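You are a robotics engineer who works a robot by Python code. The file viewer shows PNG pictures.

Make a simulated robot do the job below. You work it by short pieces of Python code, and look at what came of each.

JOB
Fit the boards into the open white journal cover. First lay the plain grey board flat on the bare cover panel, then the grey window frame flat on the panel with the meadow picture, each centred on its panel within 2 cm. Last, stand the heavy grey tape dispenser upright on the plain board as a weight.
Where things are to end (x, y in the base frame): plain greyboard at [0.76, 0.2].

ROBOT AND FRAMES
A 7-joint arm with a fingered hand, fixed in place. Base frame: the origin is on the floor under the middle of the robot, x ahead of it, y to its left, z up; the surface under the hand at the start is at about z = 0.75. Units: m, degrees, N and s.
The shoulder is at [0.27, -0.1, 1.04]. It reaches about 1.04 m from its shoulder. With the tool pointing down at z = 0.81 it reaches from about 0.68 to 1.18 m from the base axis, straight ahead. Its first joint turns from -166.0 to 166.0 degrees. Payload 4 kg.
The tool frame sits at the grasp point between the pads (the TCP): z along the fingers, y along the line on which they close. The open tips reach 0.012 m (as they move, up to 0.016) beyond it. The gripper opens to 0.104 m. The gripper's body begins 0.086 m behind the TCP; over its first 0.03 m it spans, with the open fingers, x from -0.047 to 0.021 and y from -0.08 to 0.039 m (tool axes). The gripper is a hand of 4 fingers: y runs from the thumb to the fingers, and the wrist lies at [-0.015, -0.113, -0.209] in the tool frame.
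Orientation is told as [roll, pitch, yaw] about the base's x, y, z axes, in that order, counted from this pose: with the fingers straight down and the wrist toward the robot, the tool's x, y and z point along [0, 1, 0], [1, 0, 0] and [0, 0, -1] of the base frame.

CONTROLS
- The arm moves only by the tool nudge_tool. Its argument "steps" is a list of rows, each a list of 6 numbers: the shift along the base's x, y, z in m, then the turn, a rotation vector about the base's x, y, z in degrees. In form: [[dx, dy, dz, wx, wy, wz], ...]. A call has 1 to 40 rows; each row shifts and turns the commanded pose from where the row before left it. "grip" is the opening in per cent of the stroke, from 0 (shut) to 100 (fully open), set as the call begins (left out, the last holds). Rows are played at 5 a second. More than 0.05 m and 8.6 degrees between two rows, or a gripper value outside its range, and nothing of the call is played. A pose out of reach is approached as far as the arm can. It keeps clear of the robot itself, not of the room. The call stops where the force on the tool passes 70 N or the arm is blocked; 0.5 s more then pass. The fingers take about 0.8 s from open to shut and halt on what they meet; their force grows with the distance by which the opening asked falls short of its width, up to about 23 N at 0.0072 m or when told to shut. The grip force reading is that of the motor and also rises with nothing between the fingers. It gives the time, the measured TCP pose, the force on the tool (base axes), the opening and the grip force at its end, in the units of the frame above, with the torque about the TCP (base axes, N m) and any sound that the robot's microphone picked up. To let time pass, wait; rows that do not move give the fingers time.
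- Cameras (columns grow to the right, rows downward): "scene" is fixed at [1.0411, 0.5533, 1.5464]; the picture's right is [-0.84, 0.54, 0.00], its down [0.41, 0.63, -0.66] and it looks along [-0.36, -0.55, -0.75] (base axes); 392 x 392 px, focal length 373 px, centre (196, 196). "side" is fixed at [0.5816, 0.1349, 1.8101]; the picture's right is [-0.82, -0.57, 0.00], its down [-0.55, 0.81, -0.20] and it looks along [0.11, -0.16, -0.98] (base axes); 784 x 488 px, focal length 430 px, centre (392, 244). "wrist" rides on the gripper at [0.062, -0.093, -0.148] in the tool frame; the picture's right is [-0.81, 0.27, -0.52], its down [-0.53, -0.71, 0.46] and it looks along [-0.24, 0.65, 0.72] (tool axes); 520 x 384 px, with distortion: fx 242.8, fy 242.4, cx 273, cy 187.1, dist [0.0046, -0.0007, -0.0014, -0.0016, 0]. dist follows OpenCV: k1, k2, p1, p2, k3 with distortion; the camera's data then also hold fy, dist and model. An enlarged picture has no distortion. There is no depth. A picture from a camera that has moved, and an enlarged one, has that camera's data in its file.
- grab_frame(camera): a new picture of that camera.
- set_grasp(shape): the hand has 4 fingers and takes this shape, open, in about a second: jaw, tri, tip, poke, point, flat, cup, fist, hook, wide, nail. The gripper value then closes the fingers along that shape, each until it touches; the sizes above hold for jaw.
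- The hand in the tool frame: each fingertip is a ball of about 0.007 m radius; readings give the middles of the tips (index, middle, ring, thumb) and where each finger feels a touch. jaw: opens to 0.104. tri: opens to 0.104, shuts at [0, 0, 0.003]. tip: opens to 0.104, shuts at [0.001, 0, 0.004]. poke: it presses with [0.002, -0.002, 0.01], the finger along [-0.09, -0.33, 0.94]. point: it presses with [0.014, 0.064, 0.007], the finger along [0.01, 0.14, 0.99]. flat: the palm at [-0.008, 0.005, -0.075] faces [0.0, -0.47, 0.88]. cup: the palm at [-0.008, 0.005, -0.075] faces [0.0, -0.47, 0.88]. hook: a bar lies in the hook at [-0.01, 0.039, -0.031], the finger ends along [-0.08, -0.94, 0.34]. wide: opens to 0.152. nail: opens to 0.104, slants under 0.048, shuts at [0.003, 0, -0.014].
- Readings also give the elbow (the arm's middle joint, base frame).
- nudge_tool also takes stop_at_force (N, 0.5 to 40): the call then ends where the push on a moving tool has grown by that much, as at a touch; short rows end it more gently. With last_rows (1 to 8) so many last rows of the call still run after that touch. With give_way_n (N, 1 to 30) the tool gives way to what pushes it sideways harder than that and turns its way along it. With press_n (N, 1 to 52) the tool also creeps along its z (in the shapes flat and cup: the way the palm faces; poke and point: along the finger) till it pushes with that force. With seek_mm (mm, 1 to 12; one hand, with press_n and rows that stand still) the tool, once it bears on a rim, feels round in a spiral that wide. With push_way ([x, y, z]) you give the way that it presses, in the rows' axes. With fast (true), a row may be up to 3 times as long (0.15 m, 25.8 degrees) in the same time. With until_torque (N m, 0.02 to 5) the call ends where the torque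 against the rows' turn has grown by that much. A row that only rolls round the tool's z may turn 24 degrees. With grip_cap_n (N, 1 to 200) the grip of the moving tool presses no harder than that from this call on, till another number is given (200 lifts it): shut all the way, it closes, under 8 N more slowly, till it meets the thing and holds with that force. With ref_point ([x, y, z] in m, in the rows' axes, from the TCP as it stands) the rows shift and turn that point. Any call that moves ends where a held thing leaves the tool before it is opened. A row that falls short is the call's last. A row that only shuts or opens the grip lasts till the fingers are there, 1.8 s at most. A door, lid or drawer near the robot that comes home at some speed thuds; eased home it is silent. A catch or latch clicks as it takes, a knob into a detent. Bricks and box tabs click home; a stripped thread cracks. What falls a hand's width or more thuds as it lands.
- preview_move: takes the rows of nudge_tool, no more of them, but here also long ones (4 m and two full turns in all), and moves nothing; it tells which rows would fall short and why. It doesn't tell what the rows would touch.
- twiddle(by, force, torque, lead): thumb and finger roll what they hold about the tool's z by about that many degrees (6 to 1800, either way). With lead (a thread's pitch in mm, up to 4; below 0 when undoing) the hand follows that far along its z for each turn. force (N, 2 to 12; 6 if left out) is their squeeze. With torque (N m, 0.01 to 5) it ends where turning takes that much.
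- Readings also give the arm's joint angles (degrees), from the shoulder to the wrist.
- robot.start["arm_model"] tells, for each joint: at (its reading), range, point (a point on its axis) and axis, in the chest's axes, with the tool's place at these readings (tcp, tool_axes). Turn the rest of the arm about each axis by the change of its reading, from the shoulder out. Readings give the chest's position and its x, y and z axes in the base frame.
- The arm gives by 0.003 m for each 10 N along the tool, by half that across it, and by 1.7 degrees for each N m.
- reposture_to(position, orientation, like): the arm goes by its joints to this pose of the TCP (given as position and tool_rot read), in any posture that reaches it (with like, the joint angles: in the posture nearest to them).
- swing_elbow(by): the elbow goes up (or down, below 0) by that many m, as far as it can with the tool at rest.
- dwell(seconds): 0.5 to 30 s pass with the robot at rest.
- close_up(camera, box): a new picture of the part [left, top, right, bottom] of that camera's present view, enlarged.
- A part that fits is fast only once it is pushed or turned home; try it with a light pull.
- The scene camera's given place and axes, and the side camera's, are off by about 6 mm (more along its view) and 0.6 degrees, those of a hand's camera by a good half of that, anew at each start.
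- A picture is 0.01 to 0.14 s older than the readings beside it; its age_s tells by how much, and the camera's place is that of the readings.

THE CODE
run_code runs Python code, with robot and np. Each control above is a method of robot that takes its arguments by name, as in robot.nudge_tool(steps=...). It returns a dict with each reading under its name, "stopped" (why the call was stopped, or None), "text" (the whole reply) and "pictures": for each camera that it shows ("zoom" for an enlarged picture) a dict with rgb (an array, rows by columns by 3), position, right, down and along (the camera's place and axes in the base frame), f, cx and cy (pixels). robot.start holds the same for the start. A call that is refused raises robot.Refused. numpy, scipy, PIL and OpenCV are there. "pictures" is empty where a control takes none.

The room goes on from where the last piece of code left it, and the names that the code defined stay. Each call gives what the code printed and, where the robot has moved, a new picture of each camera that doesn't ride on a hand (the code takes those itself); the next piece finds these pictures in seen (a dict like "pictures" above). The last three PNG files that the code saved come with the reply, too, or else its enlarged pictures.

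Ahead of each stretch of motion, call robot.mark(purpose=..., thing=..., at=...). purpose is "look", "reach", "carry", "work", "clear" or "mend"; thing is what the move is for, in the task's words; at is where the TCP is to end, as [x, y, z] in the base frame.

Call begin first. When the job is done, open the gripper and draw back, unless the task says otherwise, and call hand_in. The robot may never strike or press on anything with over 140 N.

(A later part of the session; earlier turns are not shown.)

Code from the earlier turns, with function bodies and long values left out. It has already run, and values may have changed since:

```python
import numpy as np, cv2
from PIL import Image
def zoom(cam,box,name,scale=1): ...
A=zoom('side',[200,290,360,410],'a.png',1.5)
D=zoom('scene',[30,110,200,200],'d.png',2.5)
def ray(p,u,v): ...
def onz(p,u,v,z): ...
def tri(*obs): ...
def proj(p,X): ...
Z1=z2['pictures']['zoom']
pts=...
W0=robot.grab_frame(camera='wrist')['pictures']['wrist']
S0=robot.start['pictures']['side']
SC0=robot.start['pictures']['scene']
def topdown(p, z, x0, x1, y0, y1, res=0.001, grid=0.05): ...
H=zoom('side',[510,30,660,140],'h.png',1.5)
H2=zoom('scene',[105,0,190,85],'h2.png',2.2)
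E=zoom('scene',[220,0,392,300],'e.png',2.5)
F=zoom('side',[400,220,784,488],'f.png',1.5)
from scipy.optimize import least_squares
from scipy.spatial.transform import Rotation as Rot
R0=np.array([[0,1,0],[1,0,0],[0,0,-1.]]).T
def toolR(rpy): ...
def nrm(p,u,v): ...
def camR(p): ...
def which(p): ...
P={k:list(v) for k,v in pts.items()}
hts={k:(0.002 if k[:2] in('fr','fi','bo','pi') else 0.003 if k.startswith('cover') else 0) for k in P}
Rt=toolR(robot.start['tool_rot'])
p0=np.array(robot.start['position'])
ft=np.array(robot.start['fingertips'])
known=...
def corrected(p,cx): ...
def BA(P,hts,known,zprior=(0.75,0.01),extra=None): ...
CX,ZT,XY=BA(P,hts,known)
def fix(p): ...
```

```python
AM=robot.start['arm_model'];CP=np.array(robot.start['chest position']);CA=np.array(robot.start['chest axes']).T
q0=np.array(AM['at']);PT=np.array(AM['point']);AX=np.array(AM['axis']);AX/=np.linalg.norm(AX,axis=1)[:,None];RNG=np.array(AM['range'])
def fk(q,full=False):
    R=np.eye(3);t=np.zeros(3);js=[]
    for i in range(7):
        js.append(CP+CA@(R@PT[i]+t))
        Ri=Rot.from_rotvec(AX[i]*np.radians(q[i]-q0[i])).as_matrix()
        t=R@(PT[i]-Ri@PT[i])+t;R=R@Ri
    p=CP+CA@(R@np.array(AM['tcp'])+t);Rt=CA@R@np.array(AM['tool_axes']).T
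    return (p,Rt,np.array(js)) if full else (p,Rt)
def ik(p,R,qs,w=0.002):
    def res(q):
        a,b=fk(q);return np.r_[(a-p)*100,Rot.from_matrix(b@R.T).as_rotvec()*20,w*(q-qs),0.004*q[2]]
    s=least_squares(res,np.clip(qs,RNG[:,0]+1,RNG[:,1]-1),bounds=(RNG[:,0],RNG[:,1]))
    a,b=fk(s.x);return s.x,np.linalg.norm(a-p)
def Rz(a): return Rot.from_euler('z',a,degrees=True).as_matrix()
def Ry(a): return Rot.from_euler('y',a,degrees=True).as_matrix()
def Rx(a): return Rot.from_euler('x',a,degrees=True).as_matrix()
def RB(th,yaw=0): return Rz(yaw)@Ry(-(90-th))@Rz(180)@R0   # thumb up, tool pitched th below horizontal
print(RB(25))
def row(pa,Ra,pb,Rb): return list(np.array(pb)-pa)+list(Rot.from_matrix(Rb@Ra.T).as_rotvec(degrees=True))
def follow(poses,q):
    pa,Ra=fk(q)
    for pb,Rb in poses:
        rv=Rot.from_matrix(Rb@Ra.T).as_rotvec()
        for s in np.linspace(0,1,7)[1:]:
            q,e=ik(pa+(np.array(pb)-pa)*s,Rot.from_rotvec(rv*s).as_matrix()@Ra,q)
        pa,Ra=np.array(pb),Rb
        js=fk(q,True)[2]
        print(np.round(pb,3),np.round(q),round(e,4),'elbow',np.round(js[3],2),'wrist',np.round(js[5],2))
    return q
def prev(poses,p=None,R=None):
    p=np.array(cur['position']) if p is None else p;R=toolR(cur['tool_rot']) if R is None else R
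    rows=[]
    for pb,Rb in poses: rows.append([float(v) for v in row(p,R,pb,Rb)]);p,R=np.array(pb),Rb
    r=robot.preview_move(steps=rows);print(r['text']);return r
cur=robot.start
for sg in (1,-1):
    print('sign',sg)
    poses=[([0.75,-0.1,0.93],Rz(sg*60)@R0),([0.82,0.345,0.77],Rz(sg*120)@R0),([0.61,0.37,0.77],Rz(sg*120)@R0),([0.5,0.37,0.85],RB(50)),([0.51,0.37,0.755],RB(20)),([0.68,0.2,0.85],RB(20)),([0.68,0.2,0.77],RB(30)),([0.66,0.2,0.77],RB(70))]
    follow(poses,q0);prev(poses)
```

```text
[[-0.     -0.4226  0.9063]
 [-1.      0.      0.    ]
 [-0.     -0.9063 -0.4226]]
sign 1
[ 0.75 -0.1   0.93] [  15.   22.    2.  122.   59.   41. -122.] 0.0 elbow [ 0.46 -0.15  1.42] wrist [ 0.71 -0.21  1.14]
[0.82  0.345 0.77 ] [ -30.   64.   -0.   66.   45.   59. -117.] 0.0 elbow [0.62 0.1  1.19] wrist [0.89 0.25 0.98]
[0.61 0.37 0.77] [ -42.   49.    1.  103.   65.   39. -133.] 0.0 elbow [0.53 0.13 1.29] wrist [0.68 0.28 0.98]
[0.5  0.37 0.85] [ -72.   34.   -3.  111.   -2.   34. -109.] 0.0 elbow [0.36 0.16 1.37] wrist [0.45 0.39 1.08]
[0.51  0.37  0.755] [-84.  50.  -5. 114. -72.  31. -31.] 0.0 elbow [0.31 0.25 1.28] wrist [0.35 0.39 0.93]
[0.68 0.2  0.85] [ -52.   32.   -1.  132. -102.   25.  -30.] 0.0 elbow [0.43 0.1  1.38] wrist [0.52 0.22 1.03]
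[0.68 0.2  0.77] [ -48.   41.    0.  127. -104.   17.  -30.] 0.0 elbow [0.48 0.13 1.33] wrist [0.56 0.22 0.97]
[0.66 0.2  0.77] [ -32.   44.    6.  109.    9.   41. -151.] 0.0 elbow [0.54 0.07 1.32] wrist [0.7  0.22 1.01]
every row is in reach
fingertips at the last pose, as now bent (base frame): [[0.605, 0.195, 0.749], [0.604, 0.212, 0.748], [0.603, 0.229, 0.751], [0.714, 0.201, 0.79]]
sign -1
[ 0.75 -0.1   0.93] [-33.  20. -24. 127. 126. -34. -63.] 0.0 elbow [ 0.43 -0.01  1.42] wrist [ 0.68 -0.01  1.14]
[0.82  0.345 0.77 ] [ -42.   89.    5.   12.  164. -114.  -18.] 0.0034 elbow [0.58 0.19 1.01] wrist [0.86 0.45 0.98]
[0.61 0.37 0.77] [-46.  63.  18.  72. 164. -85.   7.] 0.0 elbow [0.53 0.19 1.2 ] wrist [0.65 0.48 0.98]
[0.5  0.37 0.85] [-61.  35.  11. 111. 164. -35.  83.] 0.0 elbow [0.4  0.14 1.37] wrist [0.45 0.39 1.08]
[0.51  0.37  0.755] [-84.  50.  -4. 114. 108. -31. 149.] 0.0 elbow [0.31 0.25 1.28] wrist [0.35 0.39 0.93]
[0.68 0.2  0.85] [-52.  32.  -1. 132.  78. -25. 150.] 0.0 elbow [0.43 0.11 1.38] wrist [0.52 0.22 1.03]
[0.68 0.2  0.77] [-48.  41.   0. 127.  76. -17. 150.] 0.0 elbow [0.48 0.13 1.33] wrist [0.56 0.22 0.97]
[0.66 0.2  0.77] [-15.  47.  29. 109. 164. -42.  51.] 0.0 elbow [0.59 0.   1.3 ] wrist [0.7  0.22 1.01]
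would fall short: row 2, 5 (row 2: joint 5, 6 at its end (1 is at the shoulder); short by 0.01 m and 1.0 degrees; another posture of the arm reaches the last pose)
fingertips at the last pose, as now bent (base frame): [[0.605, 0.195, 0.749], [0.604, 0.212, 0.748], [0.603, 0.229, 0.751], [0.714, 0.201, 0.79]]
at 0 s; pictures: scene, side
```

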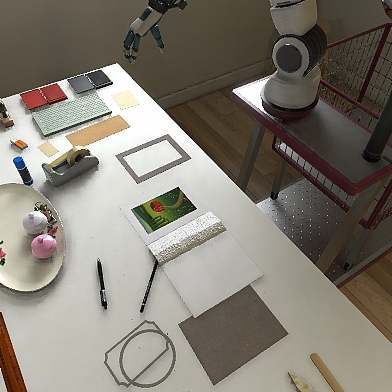

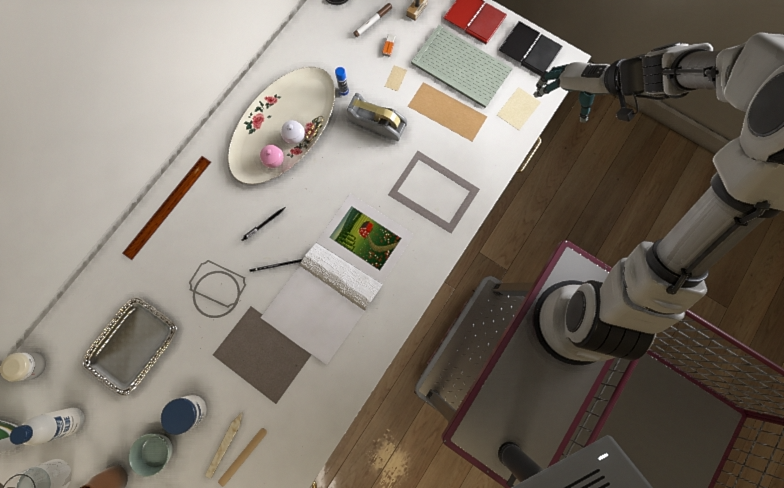

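```python
G=zoom('scene',[300,0,392,170],'g.png',2.2)
for z in (1.1,1.2,1.3,1.4,1.5):
    X=onz(fix(F),697/1.5,590/1.5,z);X2=onz(fix(F),440/1.5,731/1.5,z);X3=onz(fix(F),485/1.5,700/1.5,z)
    print(z,X,proj(fix(SC0),X),X2,proj(fix(SC0),X2),X3)
print(onz(fix(F),427/1.5,640/1.5,0.86))
DS=zoom('side',[335,80,420,150],'ds.png',1.5)
DC=zoom('scene',[35,135,105,195],'dc.png',2.2)
```

```text
g.png 859.4 -60.0 452.0 (392, 392, 3)
1.1 [0.2145 0.0734 1.1   ] [373.121   50.6515] [0.2976 0.2171 1.1   ] [401.423   89.7241] [0.2849 0.1896 1.1   ]
1.2 [0.2659 0.0818 1.2   ] [377.1975  14.6728] [0.3372 0.2052 1.2   ] [404.898   47.4544] [0.3263 0.1817 1.2   ]
1.3 [0.3172 0.0902 1.3   ] [382.4169 -31.3929] [0.3768 0.1934 1.3   ] [409.2985  -6.0738] [0.3677 0.1737 1.3   ]
1.4 [0.3685 0.0987 1.4   ] [389.3382 -92.4795] [0.4164 0.1815 1.4   ] [415.0512 -76.0494] [0.4091 0.1657 1.4   ]
1.5 [0.4199 0.1071 1.5   ] [ 398.956 -177.365] [0.4561 0.1697 1.5   ] [ 422.8923 -171.4292] [0.4506 0.1577 1.5   ]
[0.2424 0.1974 0.86  ]
ds.png 2999.1 493.1 1143.3 (488, 784, 3)
dc.png 2087.1 901.6 369.6 (392, 392, 3)
at 0 s; pictures: g.png, ds.png, dc.png
```

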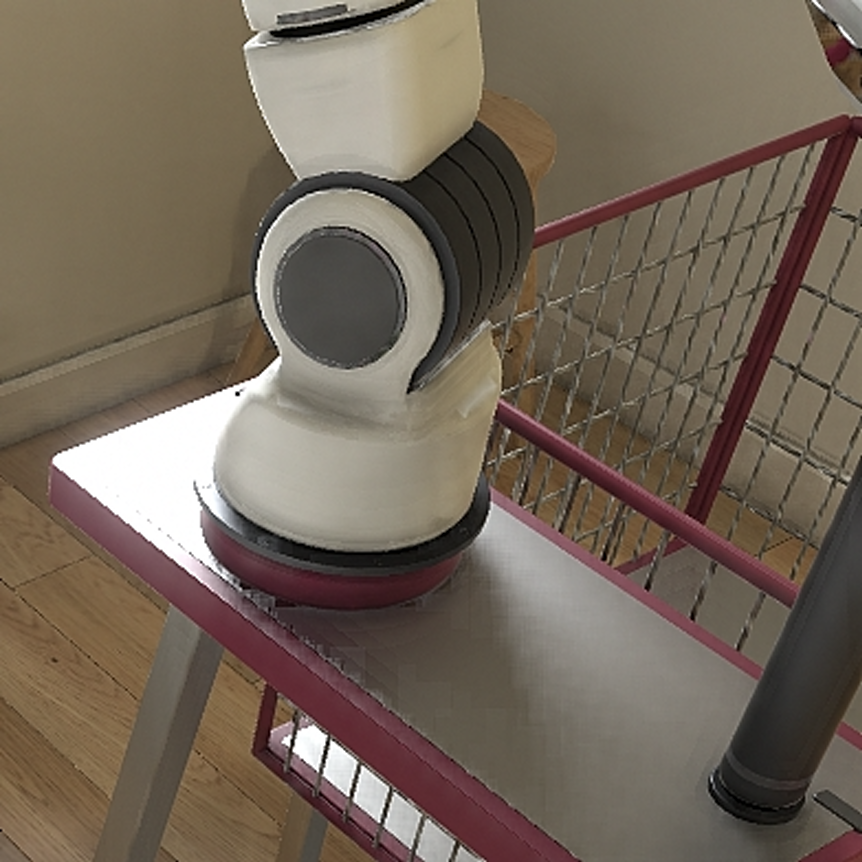

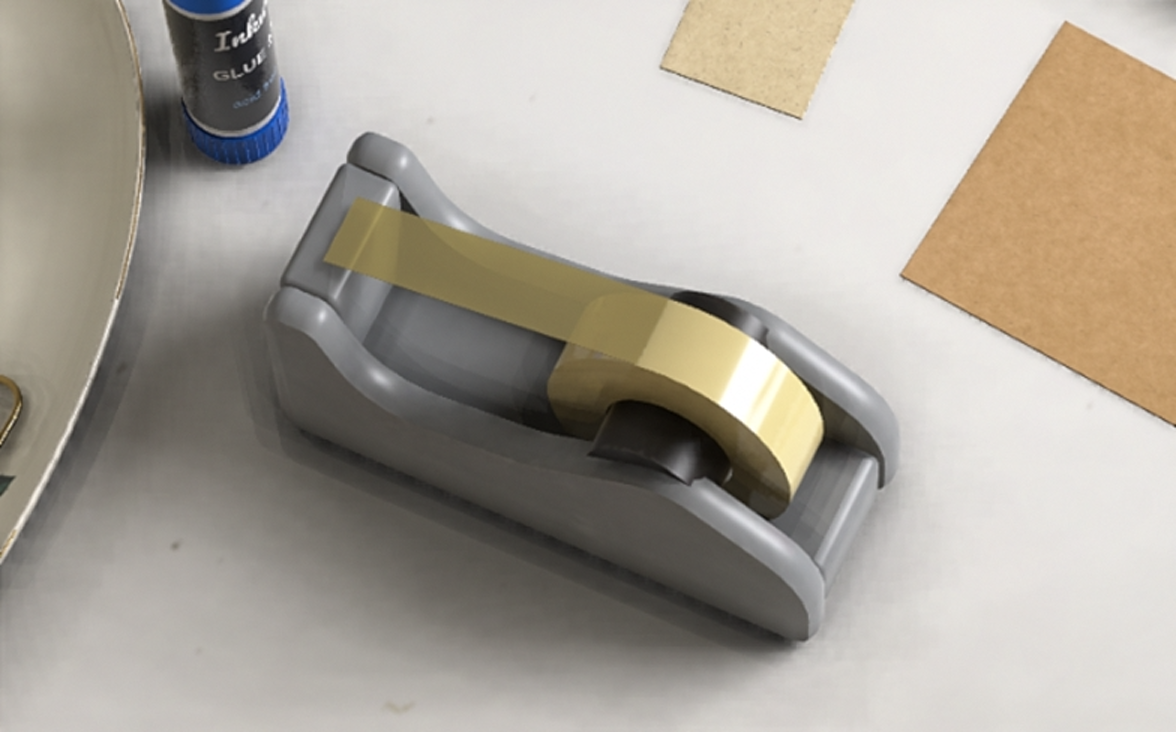

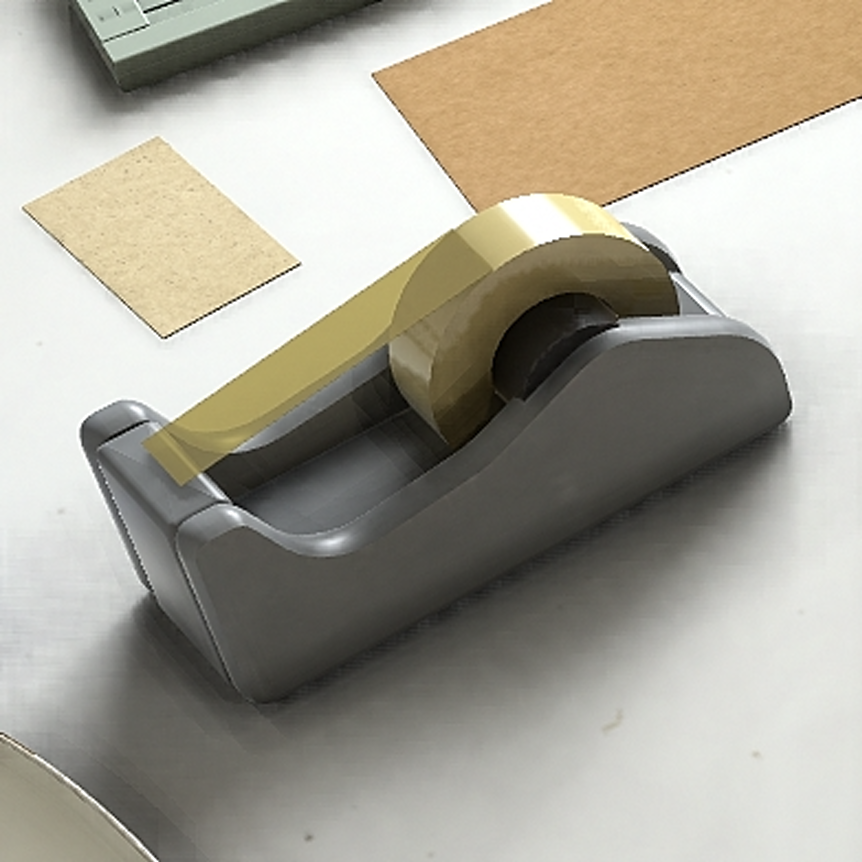

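```python
r=prev([([0.7,0.1,1.15],Rz(90)@R0),([0.30,0.22,1.2],Rz(90)@R0)]);print(r.keys())
r=prev([([0.7,0.1,0.95],Rz(90)@R0),([0.6,0.4,0.9],Rz(120)@R0),([0.4,0.45,0.8],RB(40)),([0.3,0.45,0.8],RB(40)),([0.2,0.45,0.8],RB(40)),([0.1,0.45,0.8],RB(40))])
for th in (0,10,20,30):
  for y in (0.37,):
    print(th,y);r=prev([([0.7,0.1,0.95],Rz(90)@R0),([0.61,0.37,0.8],Rz(120)@R0),([0.47,y,0.85],RB(50)),([0.47,y,0.77],RB(th))])
G2=zoom('scene',[345,0,392,47],'g2.png',2.2)
G3=zoom('side',[470,390,690,488],'g3.png',1.5)
```

```text
would fall short: row 2 (row 2: the arm would meet the robot's body; short by 0.074 m and 0.0 degrees; no clear posture reaches the last pose from here)
fingertips at the last pose, as now bent (base frame): [[0.292, 0.279, 1.199], [0.309, 0.28, 1.198], [0.326, 0.28, 1.202], [0.298, 0.162, 1.199]]
dict_keys(['stopped', 'text', 'would fall short', 'fingertips at the last pose, as now bent (base frame)', 'pictures'])
every row is in reach
fingertips at the last pose, as now bent (base frame): [[0.063, 0.445, 0.755], [0.063, 0.462, 0.754], [0.06, 0.479, 0.756], [0.138, 0.451, 0.845]]
0 0.37
every row is in reach
fingertips at the last pose, as now bent (base frame): [[0.471, 0.365, 0.713], [0.472, 0.382, 0.712], [0.468, 0.399, 0.712], [0.47, 0.371, 0.83]]
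10 0.37
every row is in reach
fingertips at the last pose, as now bent (base frame): [[0.461, 0.365, 0.714], [0.462, 0.382, 0.713], [0.458, 0.399, 0.713], [0.481, 0.371, 0.829]]
20 0.37
every row is in reach
fingertips at the last pose, as now bent (base frame): [[0.451, 0.365, 0.716], [0.452, 0.382, 0.715], [0.448, 0.399, 0.716], [0.49, 0.371, 0.826]]
30 0.37
every row is in reach
fingertips at the last pose, as now bent (base frame): [[0.442, 0.365, 0.72], [0.442, 0.382, 0.718], [0.439, 0.399, 0.72], [0.5, 0.371, 0.821]]
g2.png 3108.4 -1242.7 1634.7 (392, 392, 3)
g3.png 1533.1 -278.0 -381.5 (488, 784, 3)
at 0 s; pictures: scene, side, g2.png, g3.png
```

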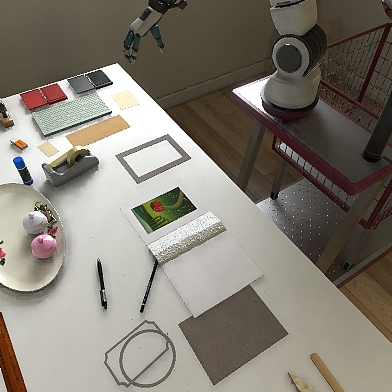

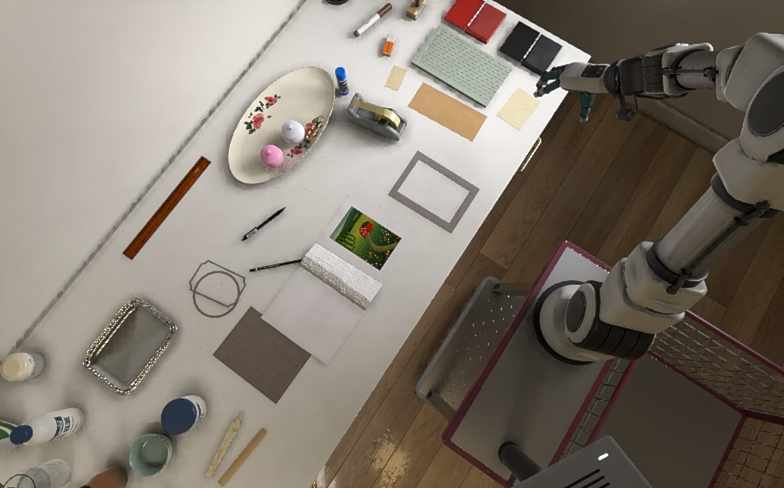

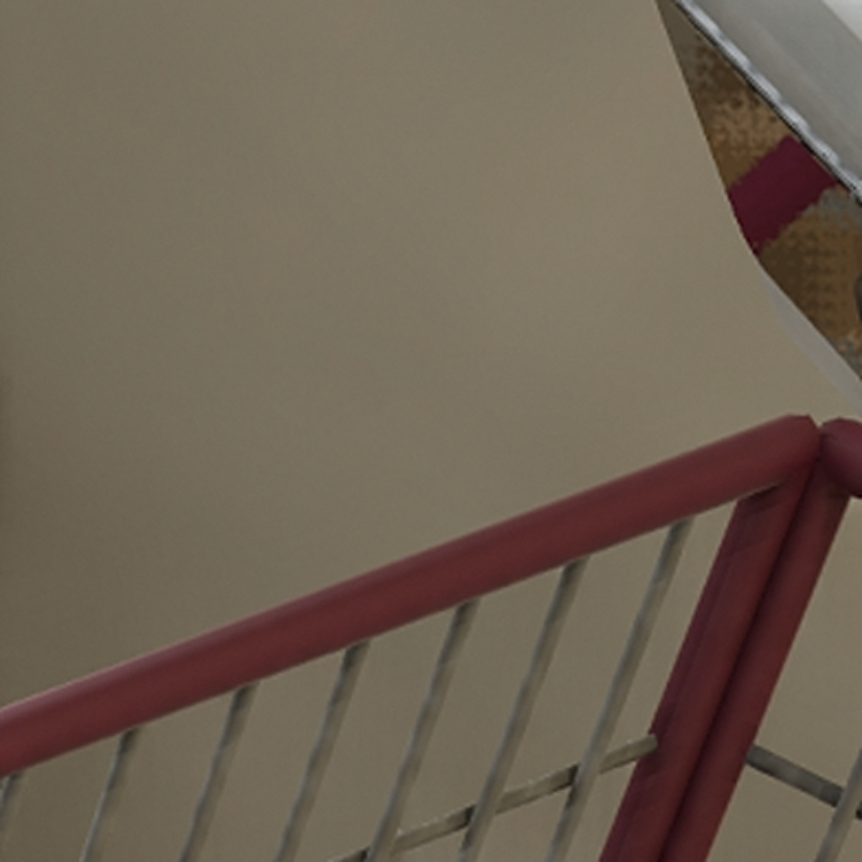

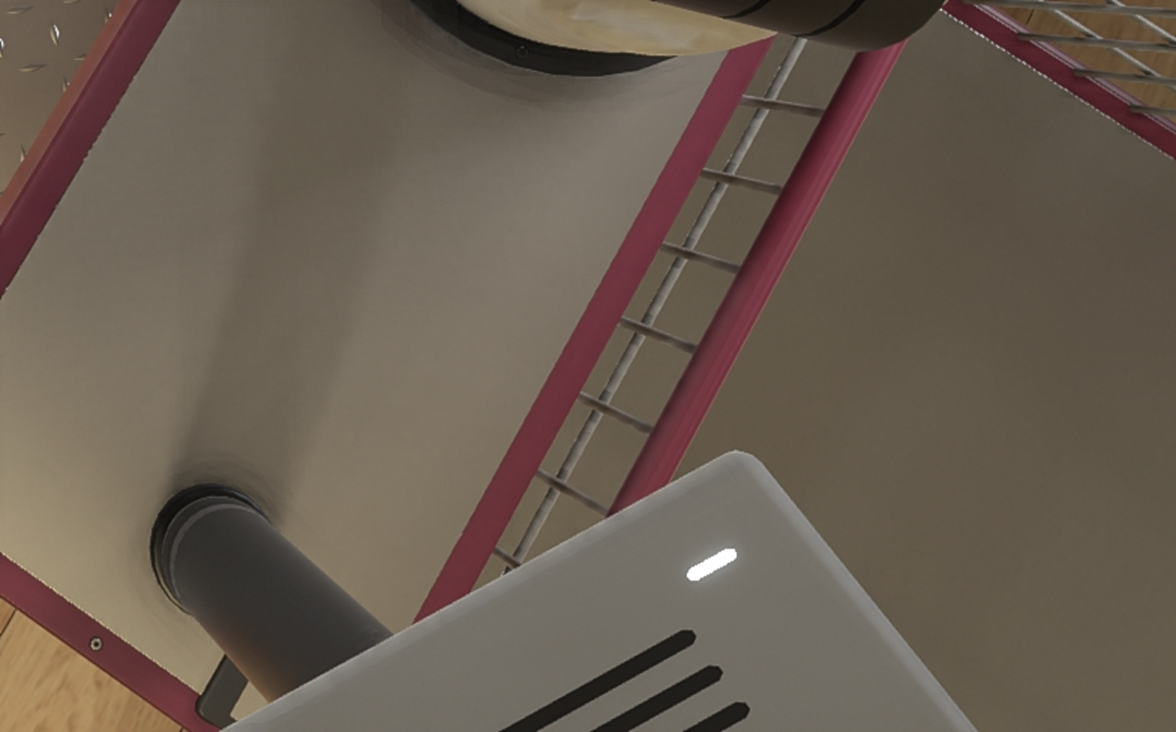

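```python
from scipy.interpolate import CubicSpline,PchipInterpolator
from scipy.spatial.transform import RotationSpline
cmd=[np.array(cur['position']),toolR(cur['tool_rot'])]
def path(poses,vmax=0.046,wmax=8.0,ease=True,start=None,nmin=2):
    pa,Ra=start or cmd
    ps=[np.array(pa,float)]+[np.array(p,float) for p,_ in poses];Rs=[Ra]+[R for _,R in poses]
    seg=[max(np.linalg.norm(ps[i+1]-ps[i])/vmax,np.degrees(Rot.from_matrix(Rs[i+1]@Rs[i].T).magnitude())/wmax,1e-3) for i in range(len(poses))]
    T=np.r_[0,np.cumsum(seg)]
    if len(poses)>1:
        fp=PchipInterpolator(T,np.array(ps));fr=RotationSpline(T,Rot.from_matrix(np.array(Rs)))
    else:
        fp=lambda t: ps[0]+np.outer(t/T[-1],ps[1]-ps[0])
        rv=Rot.from_matrix(Rs[1]@Rs[0].T).as_rotvec();fr=lambda t: Rot.from_rotvec(np.outer(t/T[-1],rv))*Rot.from_matrix(Rs[0])
    tt=np.linspace(0,T[-1],600);pp=fp(tt);rr=fr(tt)
    ds=np.maximum(np.linalg.norm(np.diff(pp,axis=0),axis=1)/vmax,np.degrees((rr[1:]*rr[:-1].inv()).magnitude())/wmax)+1e-9
    s=np.r_[0,np.cumsum(ds)]
    n=nmin
    while True:
        w=np.ones(n)
        if ease:
            k=np.arange(n);w=np.minimum(1,np.minimum((k+1)/2.5,(n-k)/3.0))
        if w.sum()>=s[-1]: break
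        n+=1
    t=np.interp(np.r_[0,np.cumsum(w)]/w.sum()*s[-1],s,tt);pp=fp(t);rr=fr(t).as_matrix()
    return [[float(v) for v in row(pp[i],rr[i],pp[i+1],rr[i+1])] for i in range(n)]
def show(r):
    print(r['text'])
def play(rows,**kw):
    global cur
    r=robot.nudge_tool(steps=rows,**kw);cur=r
    if r['stopped'] or 'press_n' in kw or 'give_way_n' in kw:
        sync()
    else:
        for w in rows:
            cmd[0]=cmd[0]+np.array(w[:3]);cmd[1]=Rot.from_rotvec(w[3:],degrees=True).as_matrix()@cmd[1]
    show(r);return r
def sync():
    cmd[0]=np.array(cur['position']);cmd[1]=toolR(cur['tool_rot'])
def go(poses,vmax=0.046,wmax=8.0,ease=True,**kw):
    rows=path(poses,vmax,wmax,ease);print(len(rows),'rows')
    pv=robot.preview_move(steps=rows)
    if 'every row is in reach' not in pv['text']:
        print(pv['text']);raise SystemExit('not in reach')
    return play(rows,**kw)
def tips(r=None):
    r=r or cur;return np.array(r['position'])+np.array(r['fingertips'])@toolR(r['tool_rot']).T
def wrist(name='w.png',s=2):
    p=robot.grab_frame(camera='wrist')['pictures']['wrist']
    Image.fromarray(cv2.resize(p['rgb'],None,fx=s,fy=s,interpolation=cv2.INTER_CUBIC)).save(name);return p
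robot.mark(purpose='reach',thing='plain grey board',at=[0.82,0.343,0.765])
r=go([([0.72,-0.1,0.92],Rz(58)@R0),([0.81,0.29,0.84],Rz(114)@R0),([0.82,0.343,0.788],Rz(120)@R0)],grip=65)
print(tips())
W1=wrist('w1.png')
```

```text
22 rows
t: 5.5
position: [0.8209, 0.3439, 0.7897]
tool_rot: [0.1, -0.1, 119.7]
force: [0.2, -0.4, 0.4]
ft_torque: [-0.04, -0.03, 0.03]
width: 0.0669
grasp_force: 0.1
shape: jaw
fingertips: [[0.0065, 0.041, 0.0037], [-0.0111, 0.0396, 0.0034], [-0.0273, 0.0421, -0.0002], [0.0008, -0.041, 0.0031]]
joint angles: [-17.7, 64.2, 23.6, 66.4, 19.9, 53.8, -103.3]
elbow: [0.6458, 0.0345, 1.1911]
joints allow a turn about the tool's z of: [90.0, -50.0]
chest position: [0.2721, -0.0004, 1.0382]
chest axes: [[1.0, 0.0001, -0.002], [-0.0001, 1.0, -0.0001], [0.002, 0.0001, 1.0]]
[[0.7949 0.3763 0.7861]
 [0.8109 0.3838 0.7863]
 [0.8238 0.394  0.7899]
 [0.8405 0.3079 0.7865]]
at 6 s; pictures: scene, side, w1.png
```

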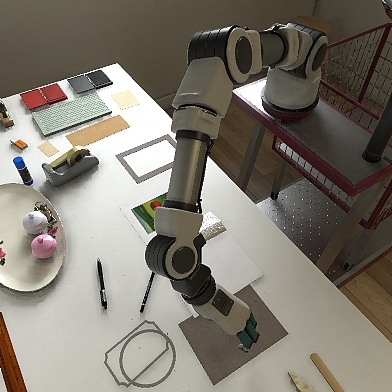

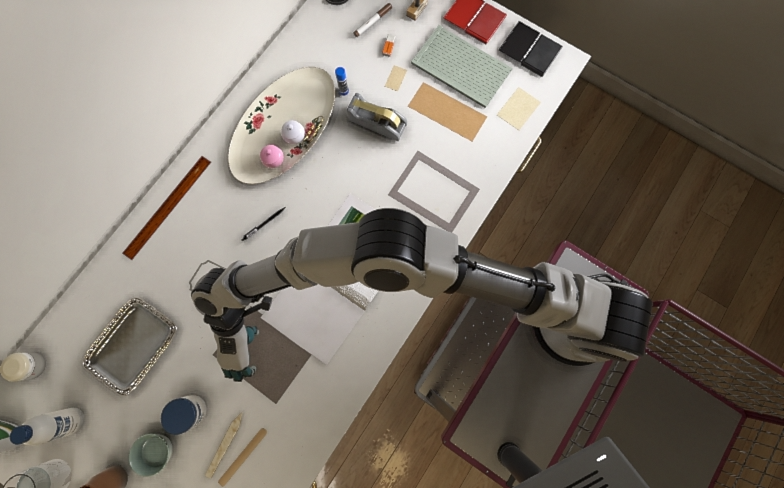

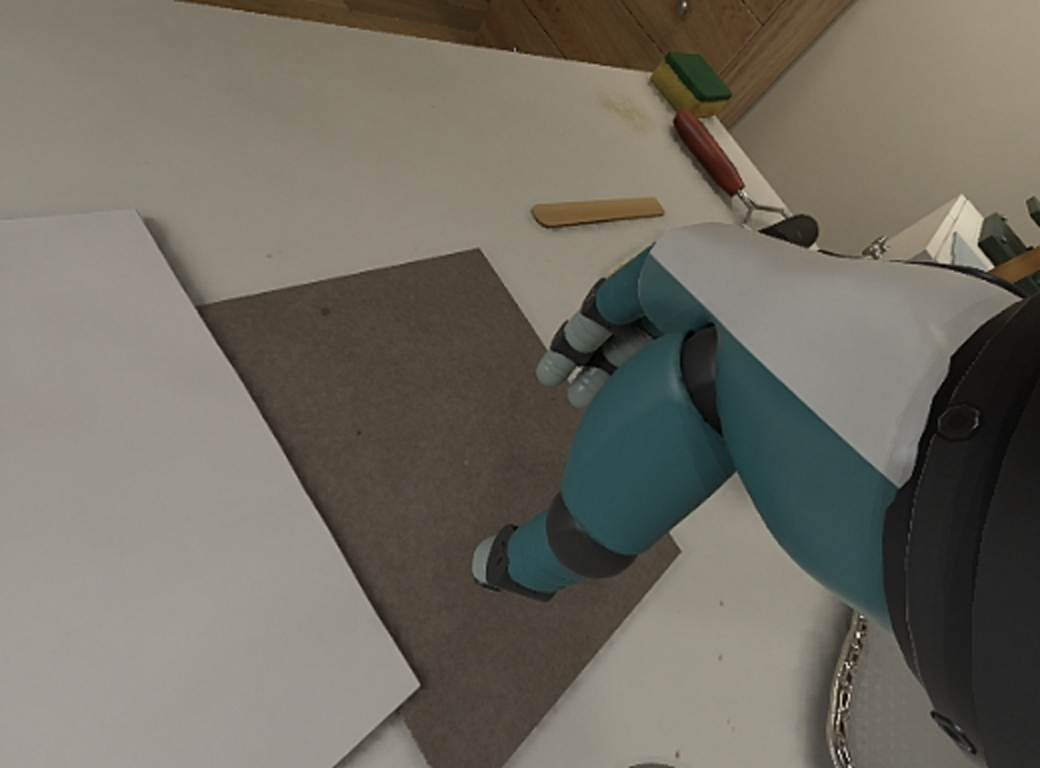

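```python
for k,(u,v) in {'board near-left':(479,248),'board far-left':(681,551),'cover far-left':(420,687),'cover near-left':(136,209)}.items():
    P[k].append((W1,u/2,v/2))
CX,ZT,XY=BA(P,hts,known)
for k in list(XY)[:10]: print(k,XY[k])
r=play([[0,0,-0.005,0,0,0]]*4+[[0,0,-0.002,0,0,0]]*6,stop_at_force=3)
print(tips())
```

```text
cost 19.365509540082797 zt 0.7532124028957762 +- 0.002077015355398395
side [ 0.0049 -0.0011  0.0016] [0.2456 0.1235 0.4048]
scene [ 0.0009 -0.0022 -0.0046] [-0.4942  0.3542  0.0549]
wrist [0.0006 0.0033 0.0001] [-0.1333 -0.0011 -0.2545]
board far-right [0.8975 0.2686]
board far-left [0.9022 0.4109]
board near-left [0.71  0.415]
cover far-left [0.8598 0.2772]
cover near-left [0.6645 0.2782]
cover near-spineL [0.6615 0.1239]
cover far-spineL [0.8576 0.1215]
cover far-spineR [0.858  0.0527]
cover near-spineR [0.6628 0.047 ]
cover far-right [ 0.8623 -0.1   ]
t: 7.9
position: [0.8177, 0.3438, 0.763]
tool_rot: [0.1, -0.1, 119.7]
force: [-0.2, -0.5, 0.9]
ft_torque: [0.0, 0.02, 0.01]
width: 0.0688
grasp_force: 0.0
shape: jaw
fingertips: [[0.0065, 0.041, 0.0037], [-0.0114, 0.0404, 0.0036], [-0.0273, 0.0421, -0.0002], [0.0002, -0.0415, 0.0031]]
joint angles: [-17.6, 66.3, 23.9, 66.7, 19.6, 51.9, -104.4]
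elbow: [0.6483, 0.038, 1.1782]
joints allow a turn about the tool's z of: [230.0, -50.0]
chest position: [0.2721, -0.0004, 1.0382]
chest axes: [[1.0, 0.0, -0.002], [0.0, 1.0, -0.0001], [0.002, 0.0001, 1.0]]
stopped in row 9: the force on the tool changed by as much as was asked; the commanded pose now lies on the row's line, as far along as the tool got
[[0.7917 0.3762 0.7594]
 [0.8076 0.3845 0.7595]
 [0.8206 0.3939 0.7632]
 [0.8381 0.3077 0.7598]]
at 8 s; pictures: scene, side
```

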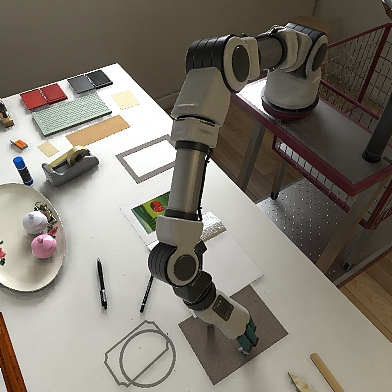

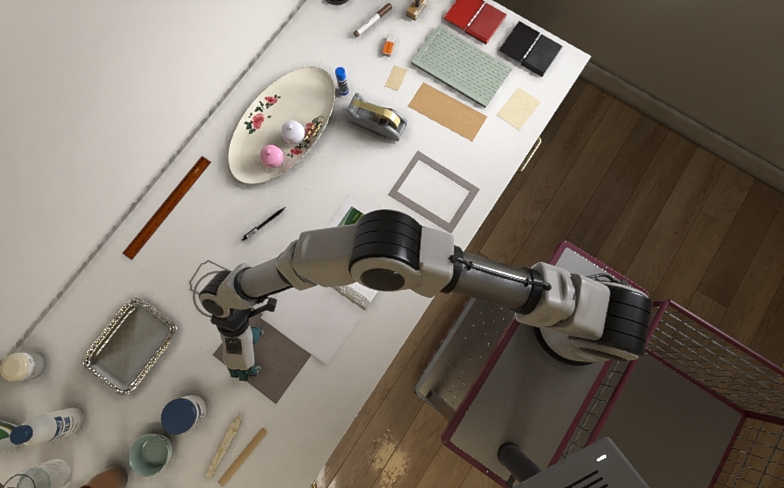

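```python
robot.mark(purpose='work',thing='plain grey board',at=[0.61,0.37,0.763])
rows=[[0,0.003,0,0,0,0],[0,0.006,0,0,0,0],[-0.002,0.007,0,0,0,0],[-0.006,0.006,0,0,0,0],[-0.010,0.003,0,0,0,0],[-0.012,0.001,0,0,0,0],[-0.012,0,0,0,0,0],[-0.008,0,0,0,0,0]]
r=play(rows,press_n=4)
print(tips())
W2=wrist('w2.png')
A2=zoom('side',[200,290,360,430],'a2.png',1.5)
```

```text
t: 10.0
position: [0.7674, 0.3696, 0.7652]
tool_rot: [-0.1, -0.4, 119.6]
force: [2.0, 0.4, 3.1]
ft_torque: [0.15, 0.04, -0.03]
width: 0.0679
grasp_force: 0.1
shape: jaw
fingertips: [[0.0065, 0.041, 0.0037], [-0.0111, 0.0429, 0.0037], [-0.0273, 0.0421, -0.0002], [0.0001, -0.0411, 0.0029]]
touch: [-, [-0.0085, 0.0435, 0.0129], -, -]
joint angles: [-19.0, 63.4, 25.9, 75.0, 20.6, 44.9, -103.4]
elbow: [0.6412, 0.0435, 1.1994]
joints allow a turn about the tool's z of: [360.0, -100.0]
chest position: [0.272, -0.0004, 1.0382]
chest axes: [[1.0, 0.0, -0.0019], [0.0, 1.0, 0.0], [0.0019, 0.0, 1.0]]
[[0.7415 0.4021 0.7618]
 [0.7559 0.4124 0.7618]
 [0.7703 0.4197 0.7657]
 [0.7876 0.3338 0.762 ]]
a2.png 1499.6 782.4 -160.3 (488, 784, 3)
at 10 s; pictures: scene, side, w2.png, a2.png
```

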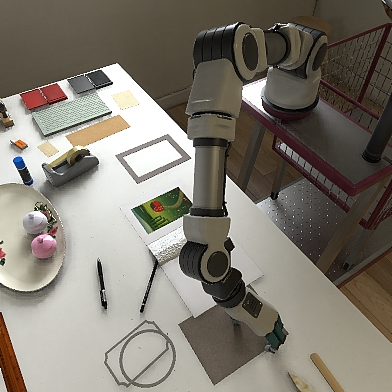

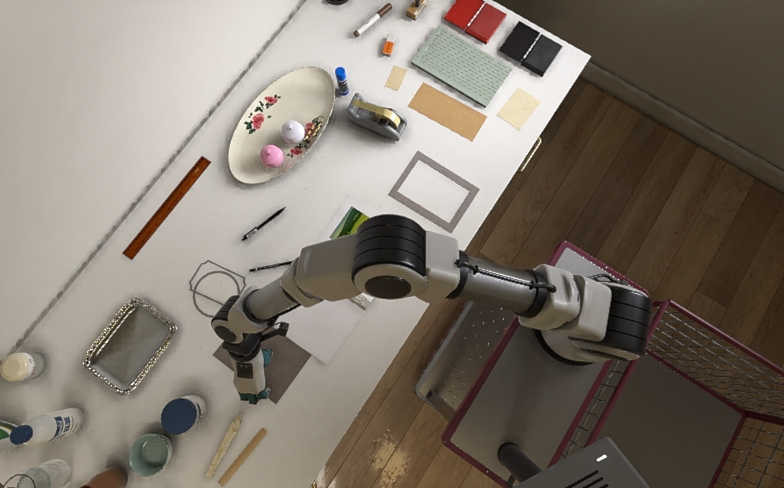

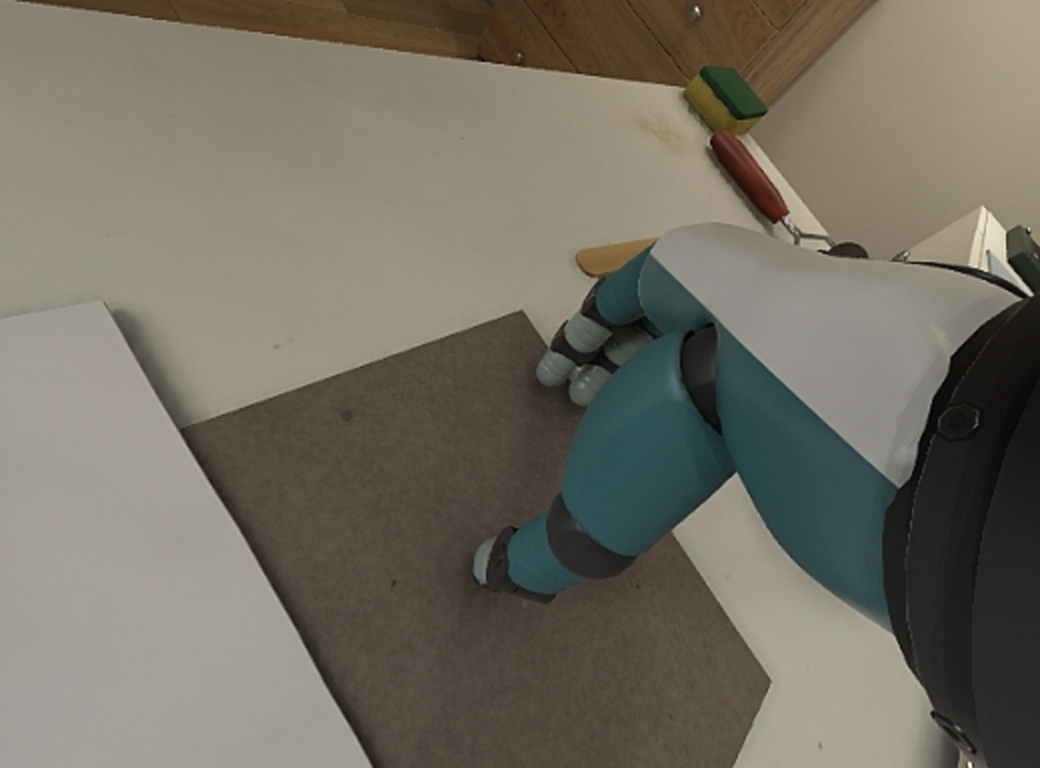

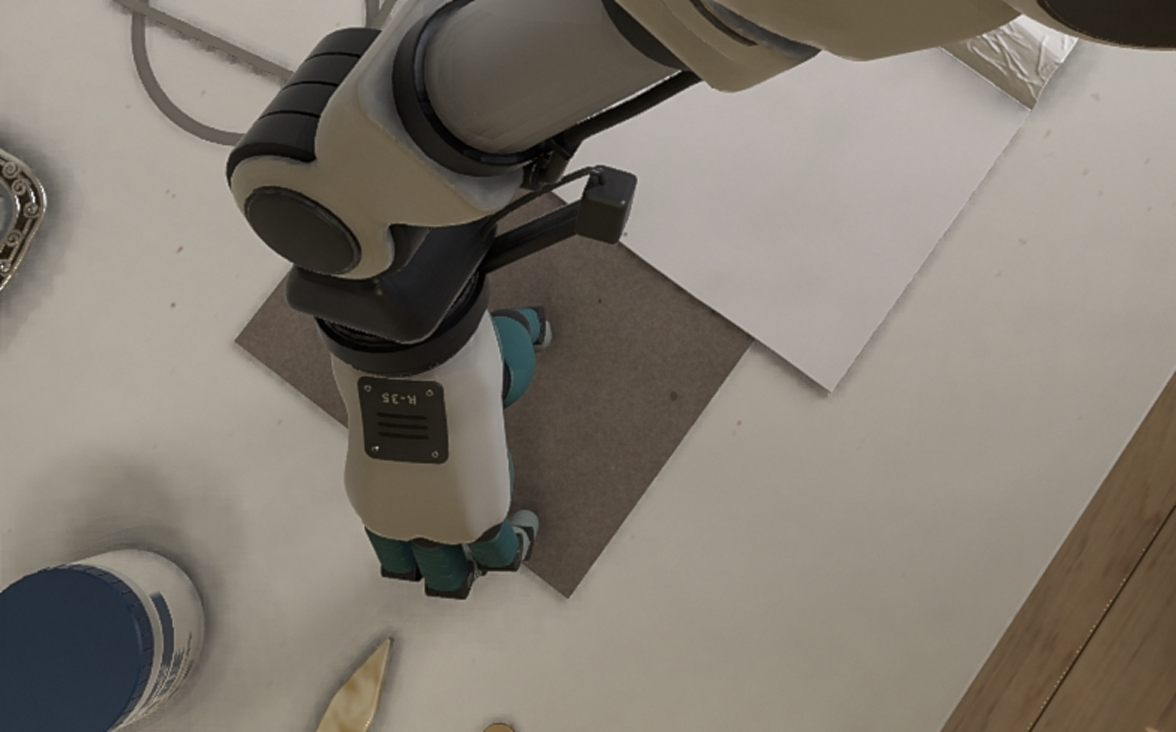

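```python
T1=zoom('wrist',[225,135,335,235],'t1.png',2)
T2=zoom('scene',[225,290,300,365],'t2.png',2.4)
T3=zoom('wrist',[205,235,305,315],'t3.png',2)
```

```text
t1.png 933.3 232.7 200.2 (385, 520, 3)
t2.png 1947.9 -151.6 -491.3 (392, 392, 3)
t3.png 1164.6 345.8 -230.4 (385, 520, 3)
at 10 s; pictures: t1.png, t2.png, t3.png
```

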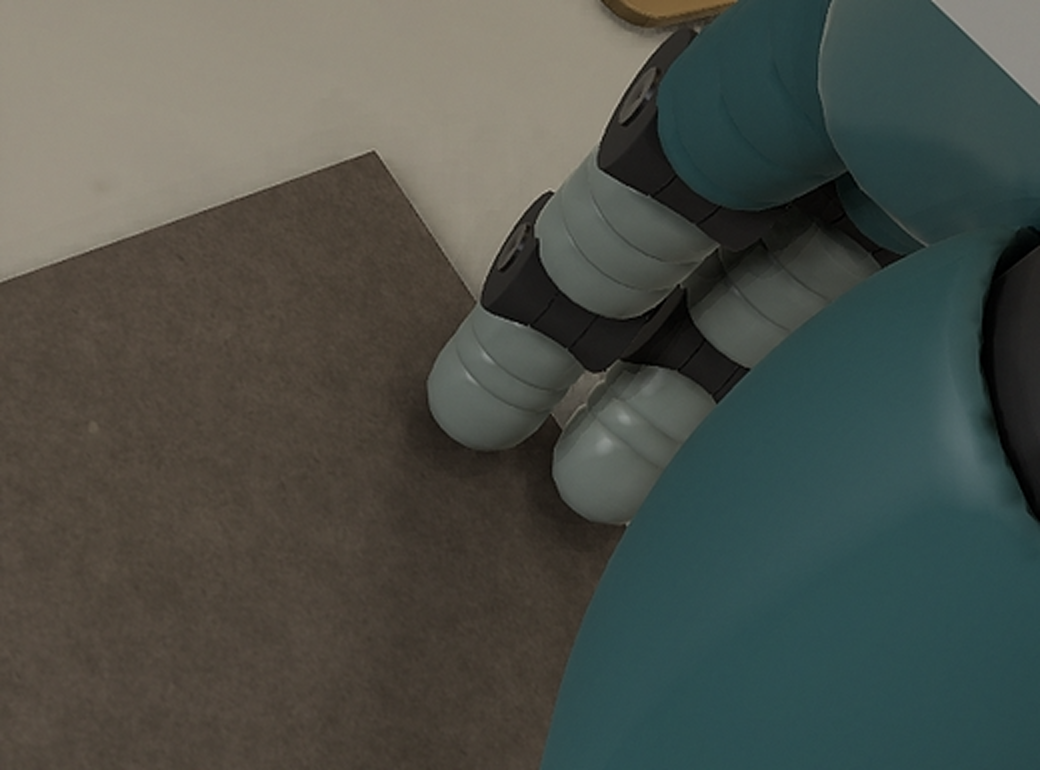

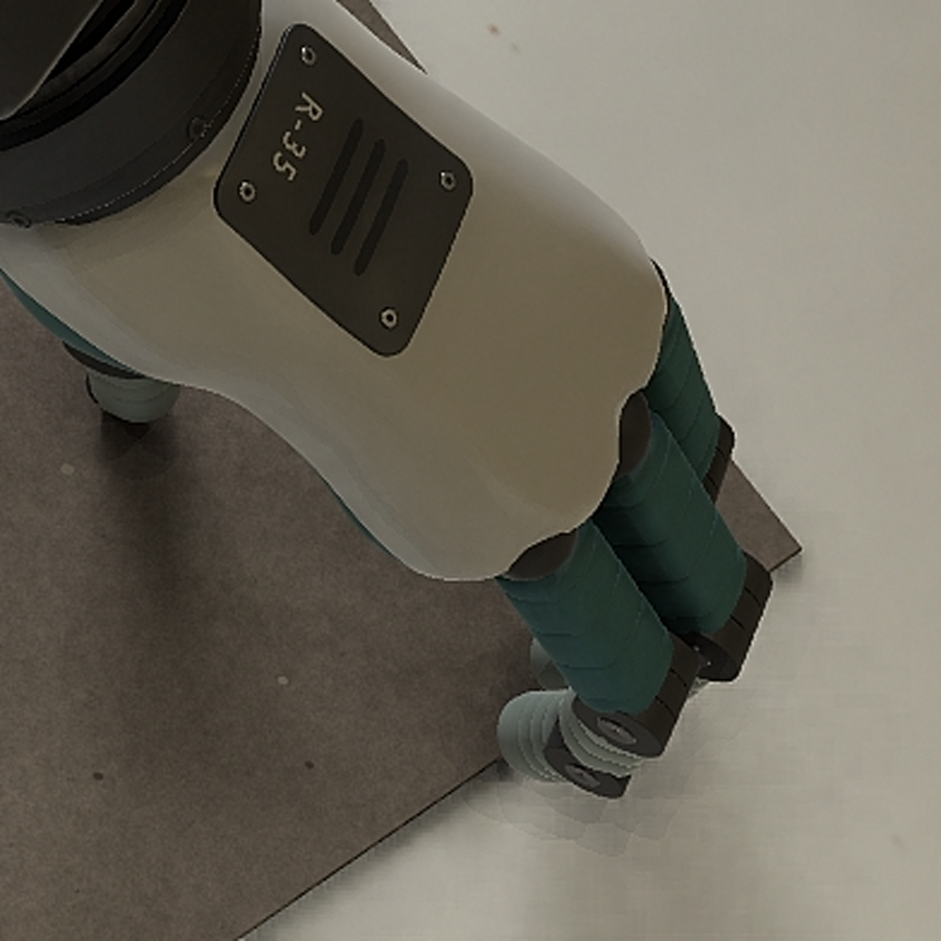

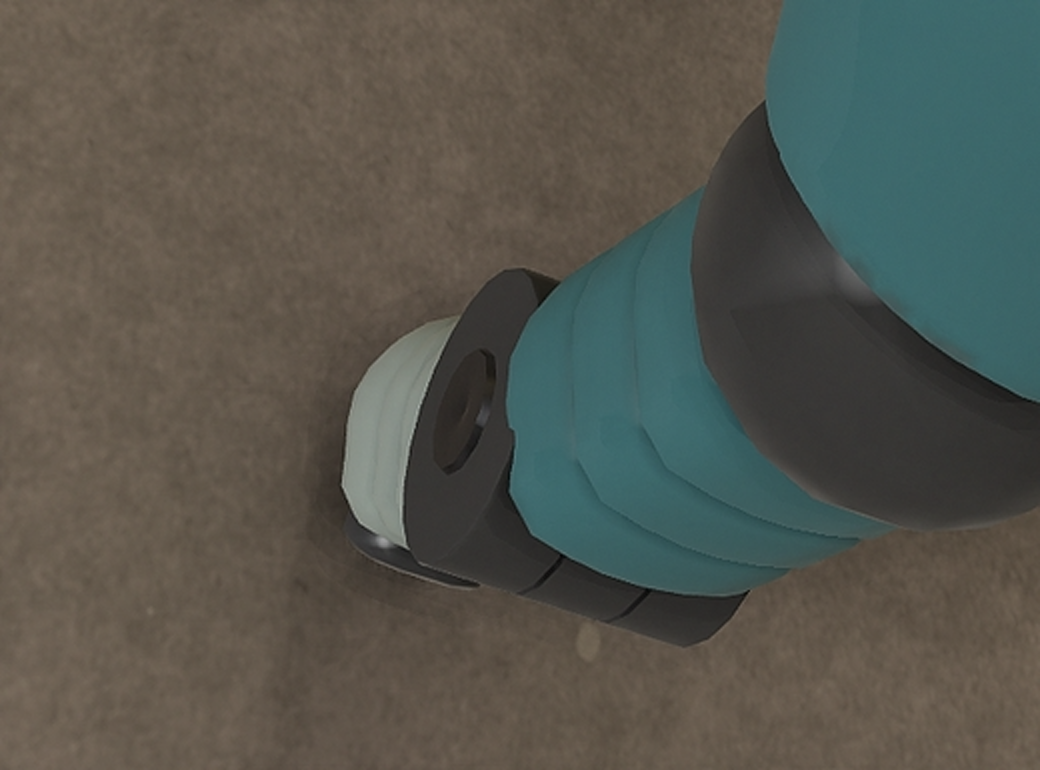

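```python
robot.mark(purpose='mend',thing='plain grey board',at=[0.862,0.25,0.742])
r=go([([0.775,0.36,0.783],Rz(120)@R0),([0.86,0.255,0.785],Rz(120)@R0)],vmax=0.035)
cur=robot.set_grasp(shape='flat');show(cur);print(tips())
W3=wrist('w3.png')
T2=zoom('scene',[170,240,300,370],'t2.png',2.4)
```

```text
7 rows
t: 12.1
position: [0.8614, 0.2518, 0.7801]
tool_rot: [0.4, 0.6, 120.5]
force: [-1.0, 0.3, 0.0]
ft_torque: [0.03, 0.0, 0.0]
width: 0.0674
grasp_force: 0.1
shape: jaw
fingertips: [[0.0065, 0.041, 0.0037], [-0.0112, 0.0405, 0.0037], [-0.0273, 0.0421, -0.0002], [0.0001, -0.0411, 0.0029]]
joint angles: [-9.5, 64.9, 24.4, 66.8, 16.5, 57.8, -108.6]
elbow: [0.6579, -0.017, 1.1869]
joints allow a turn about the tool's z of: [360.0, -90.0]
chest position: [0.2721, -0.0007, 1.0382]
chest axes: [[1.0, -0.0001, -0.002], [0.0001, 1.0, 0.0002], [0.002, -0.0002, 1.0]]
t: 13.0
position: [0.8611, 0.2518, 0.7802]
tool_rot: [0.0, 0.1, 120.5]
force: [0.2, 1.1, 0.8]
ft_torque: [-0.02, 0.03, 0.0]
width: 0.096
grasp_force: 0.0
shape: flat
fingertips: [[0.0108, 0.091, -0.0186], [-0.0117, 0.1042, -0.0171], [-0.0314, 0.0917, -0.0179], [0.0453, 0.054, -0.0457]]
joint angles: [-9.1, 64.8, 24.7, 67.2, 16.6, 57.4, -109.0]
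elbow: [0.6612, -0.0205, 1.1859]
chest position: [0.2721, -0.0007, 1.0382]
chest axes: [[1.0, 0.0, -0.002], [0.0, 1.0, 0.0002], [0.002, -0.0002, 1.0]]
[[0.8056 0.3248 0.7986]
 [0.8183 0.3475 0.7971]
 [0.8416 0.3468 0.7979]
 [0.7946 0.2754 0.8258]]
t2.png 1123.8 78.4 -132.7 (392, 392, 3)
at 13 s; pictures: scene, side, w3.png, t2.png
```

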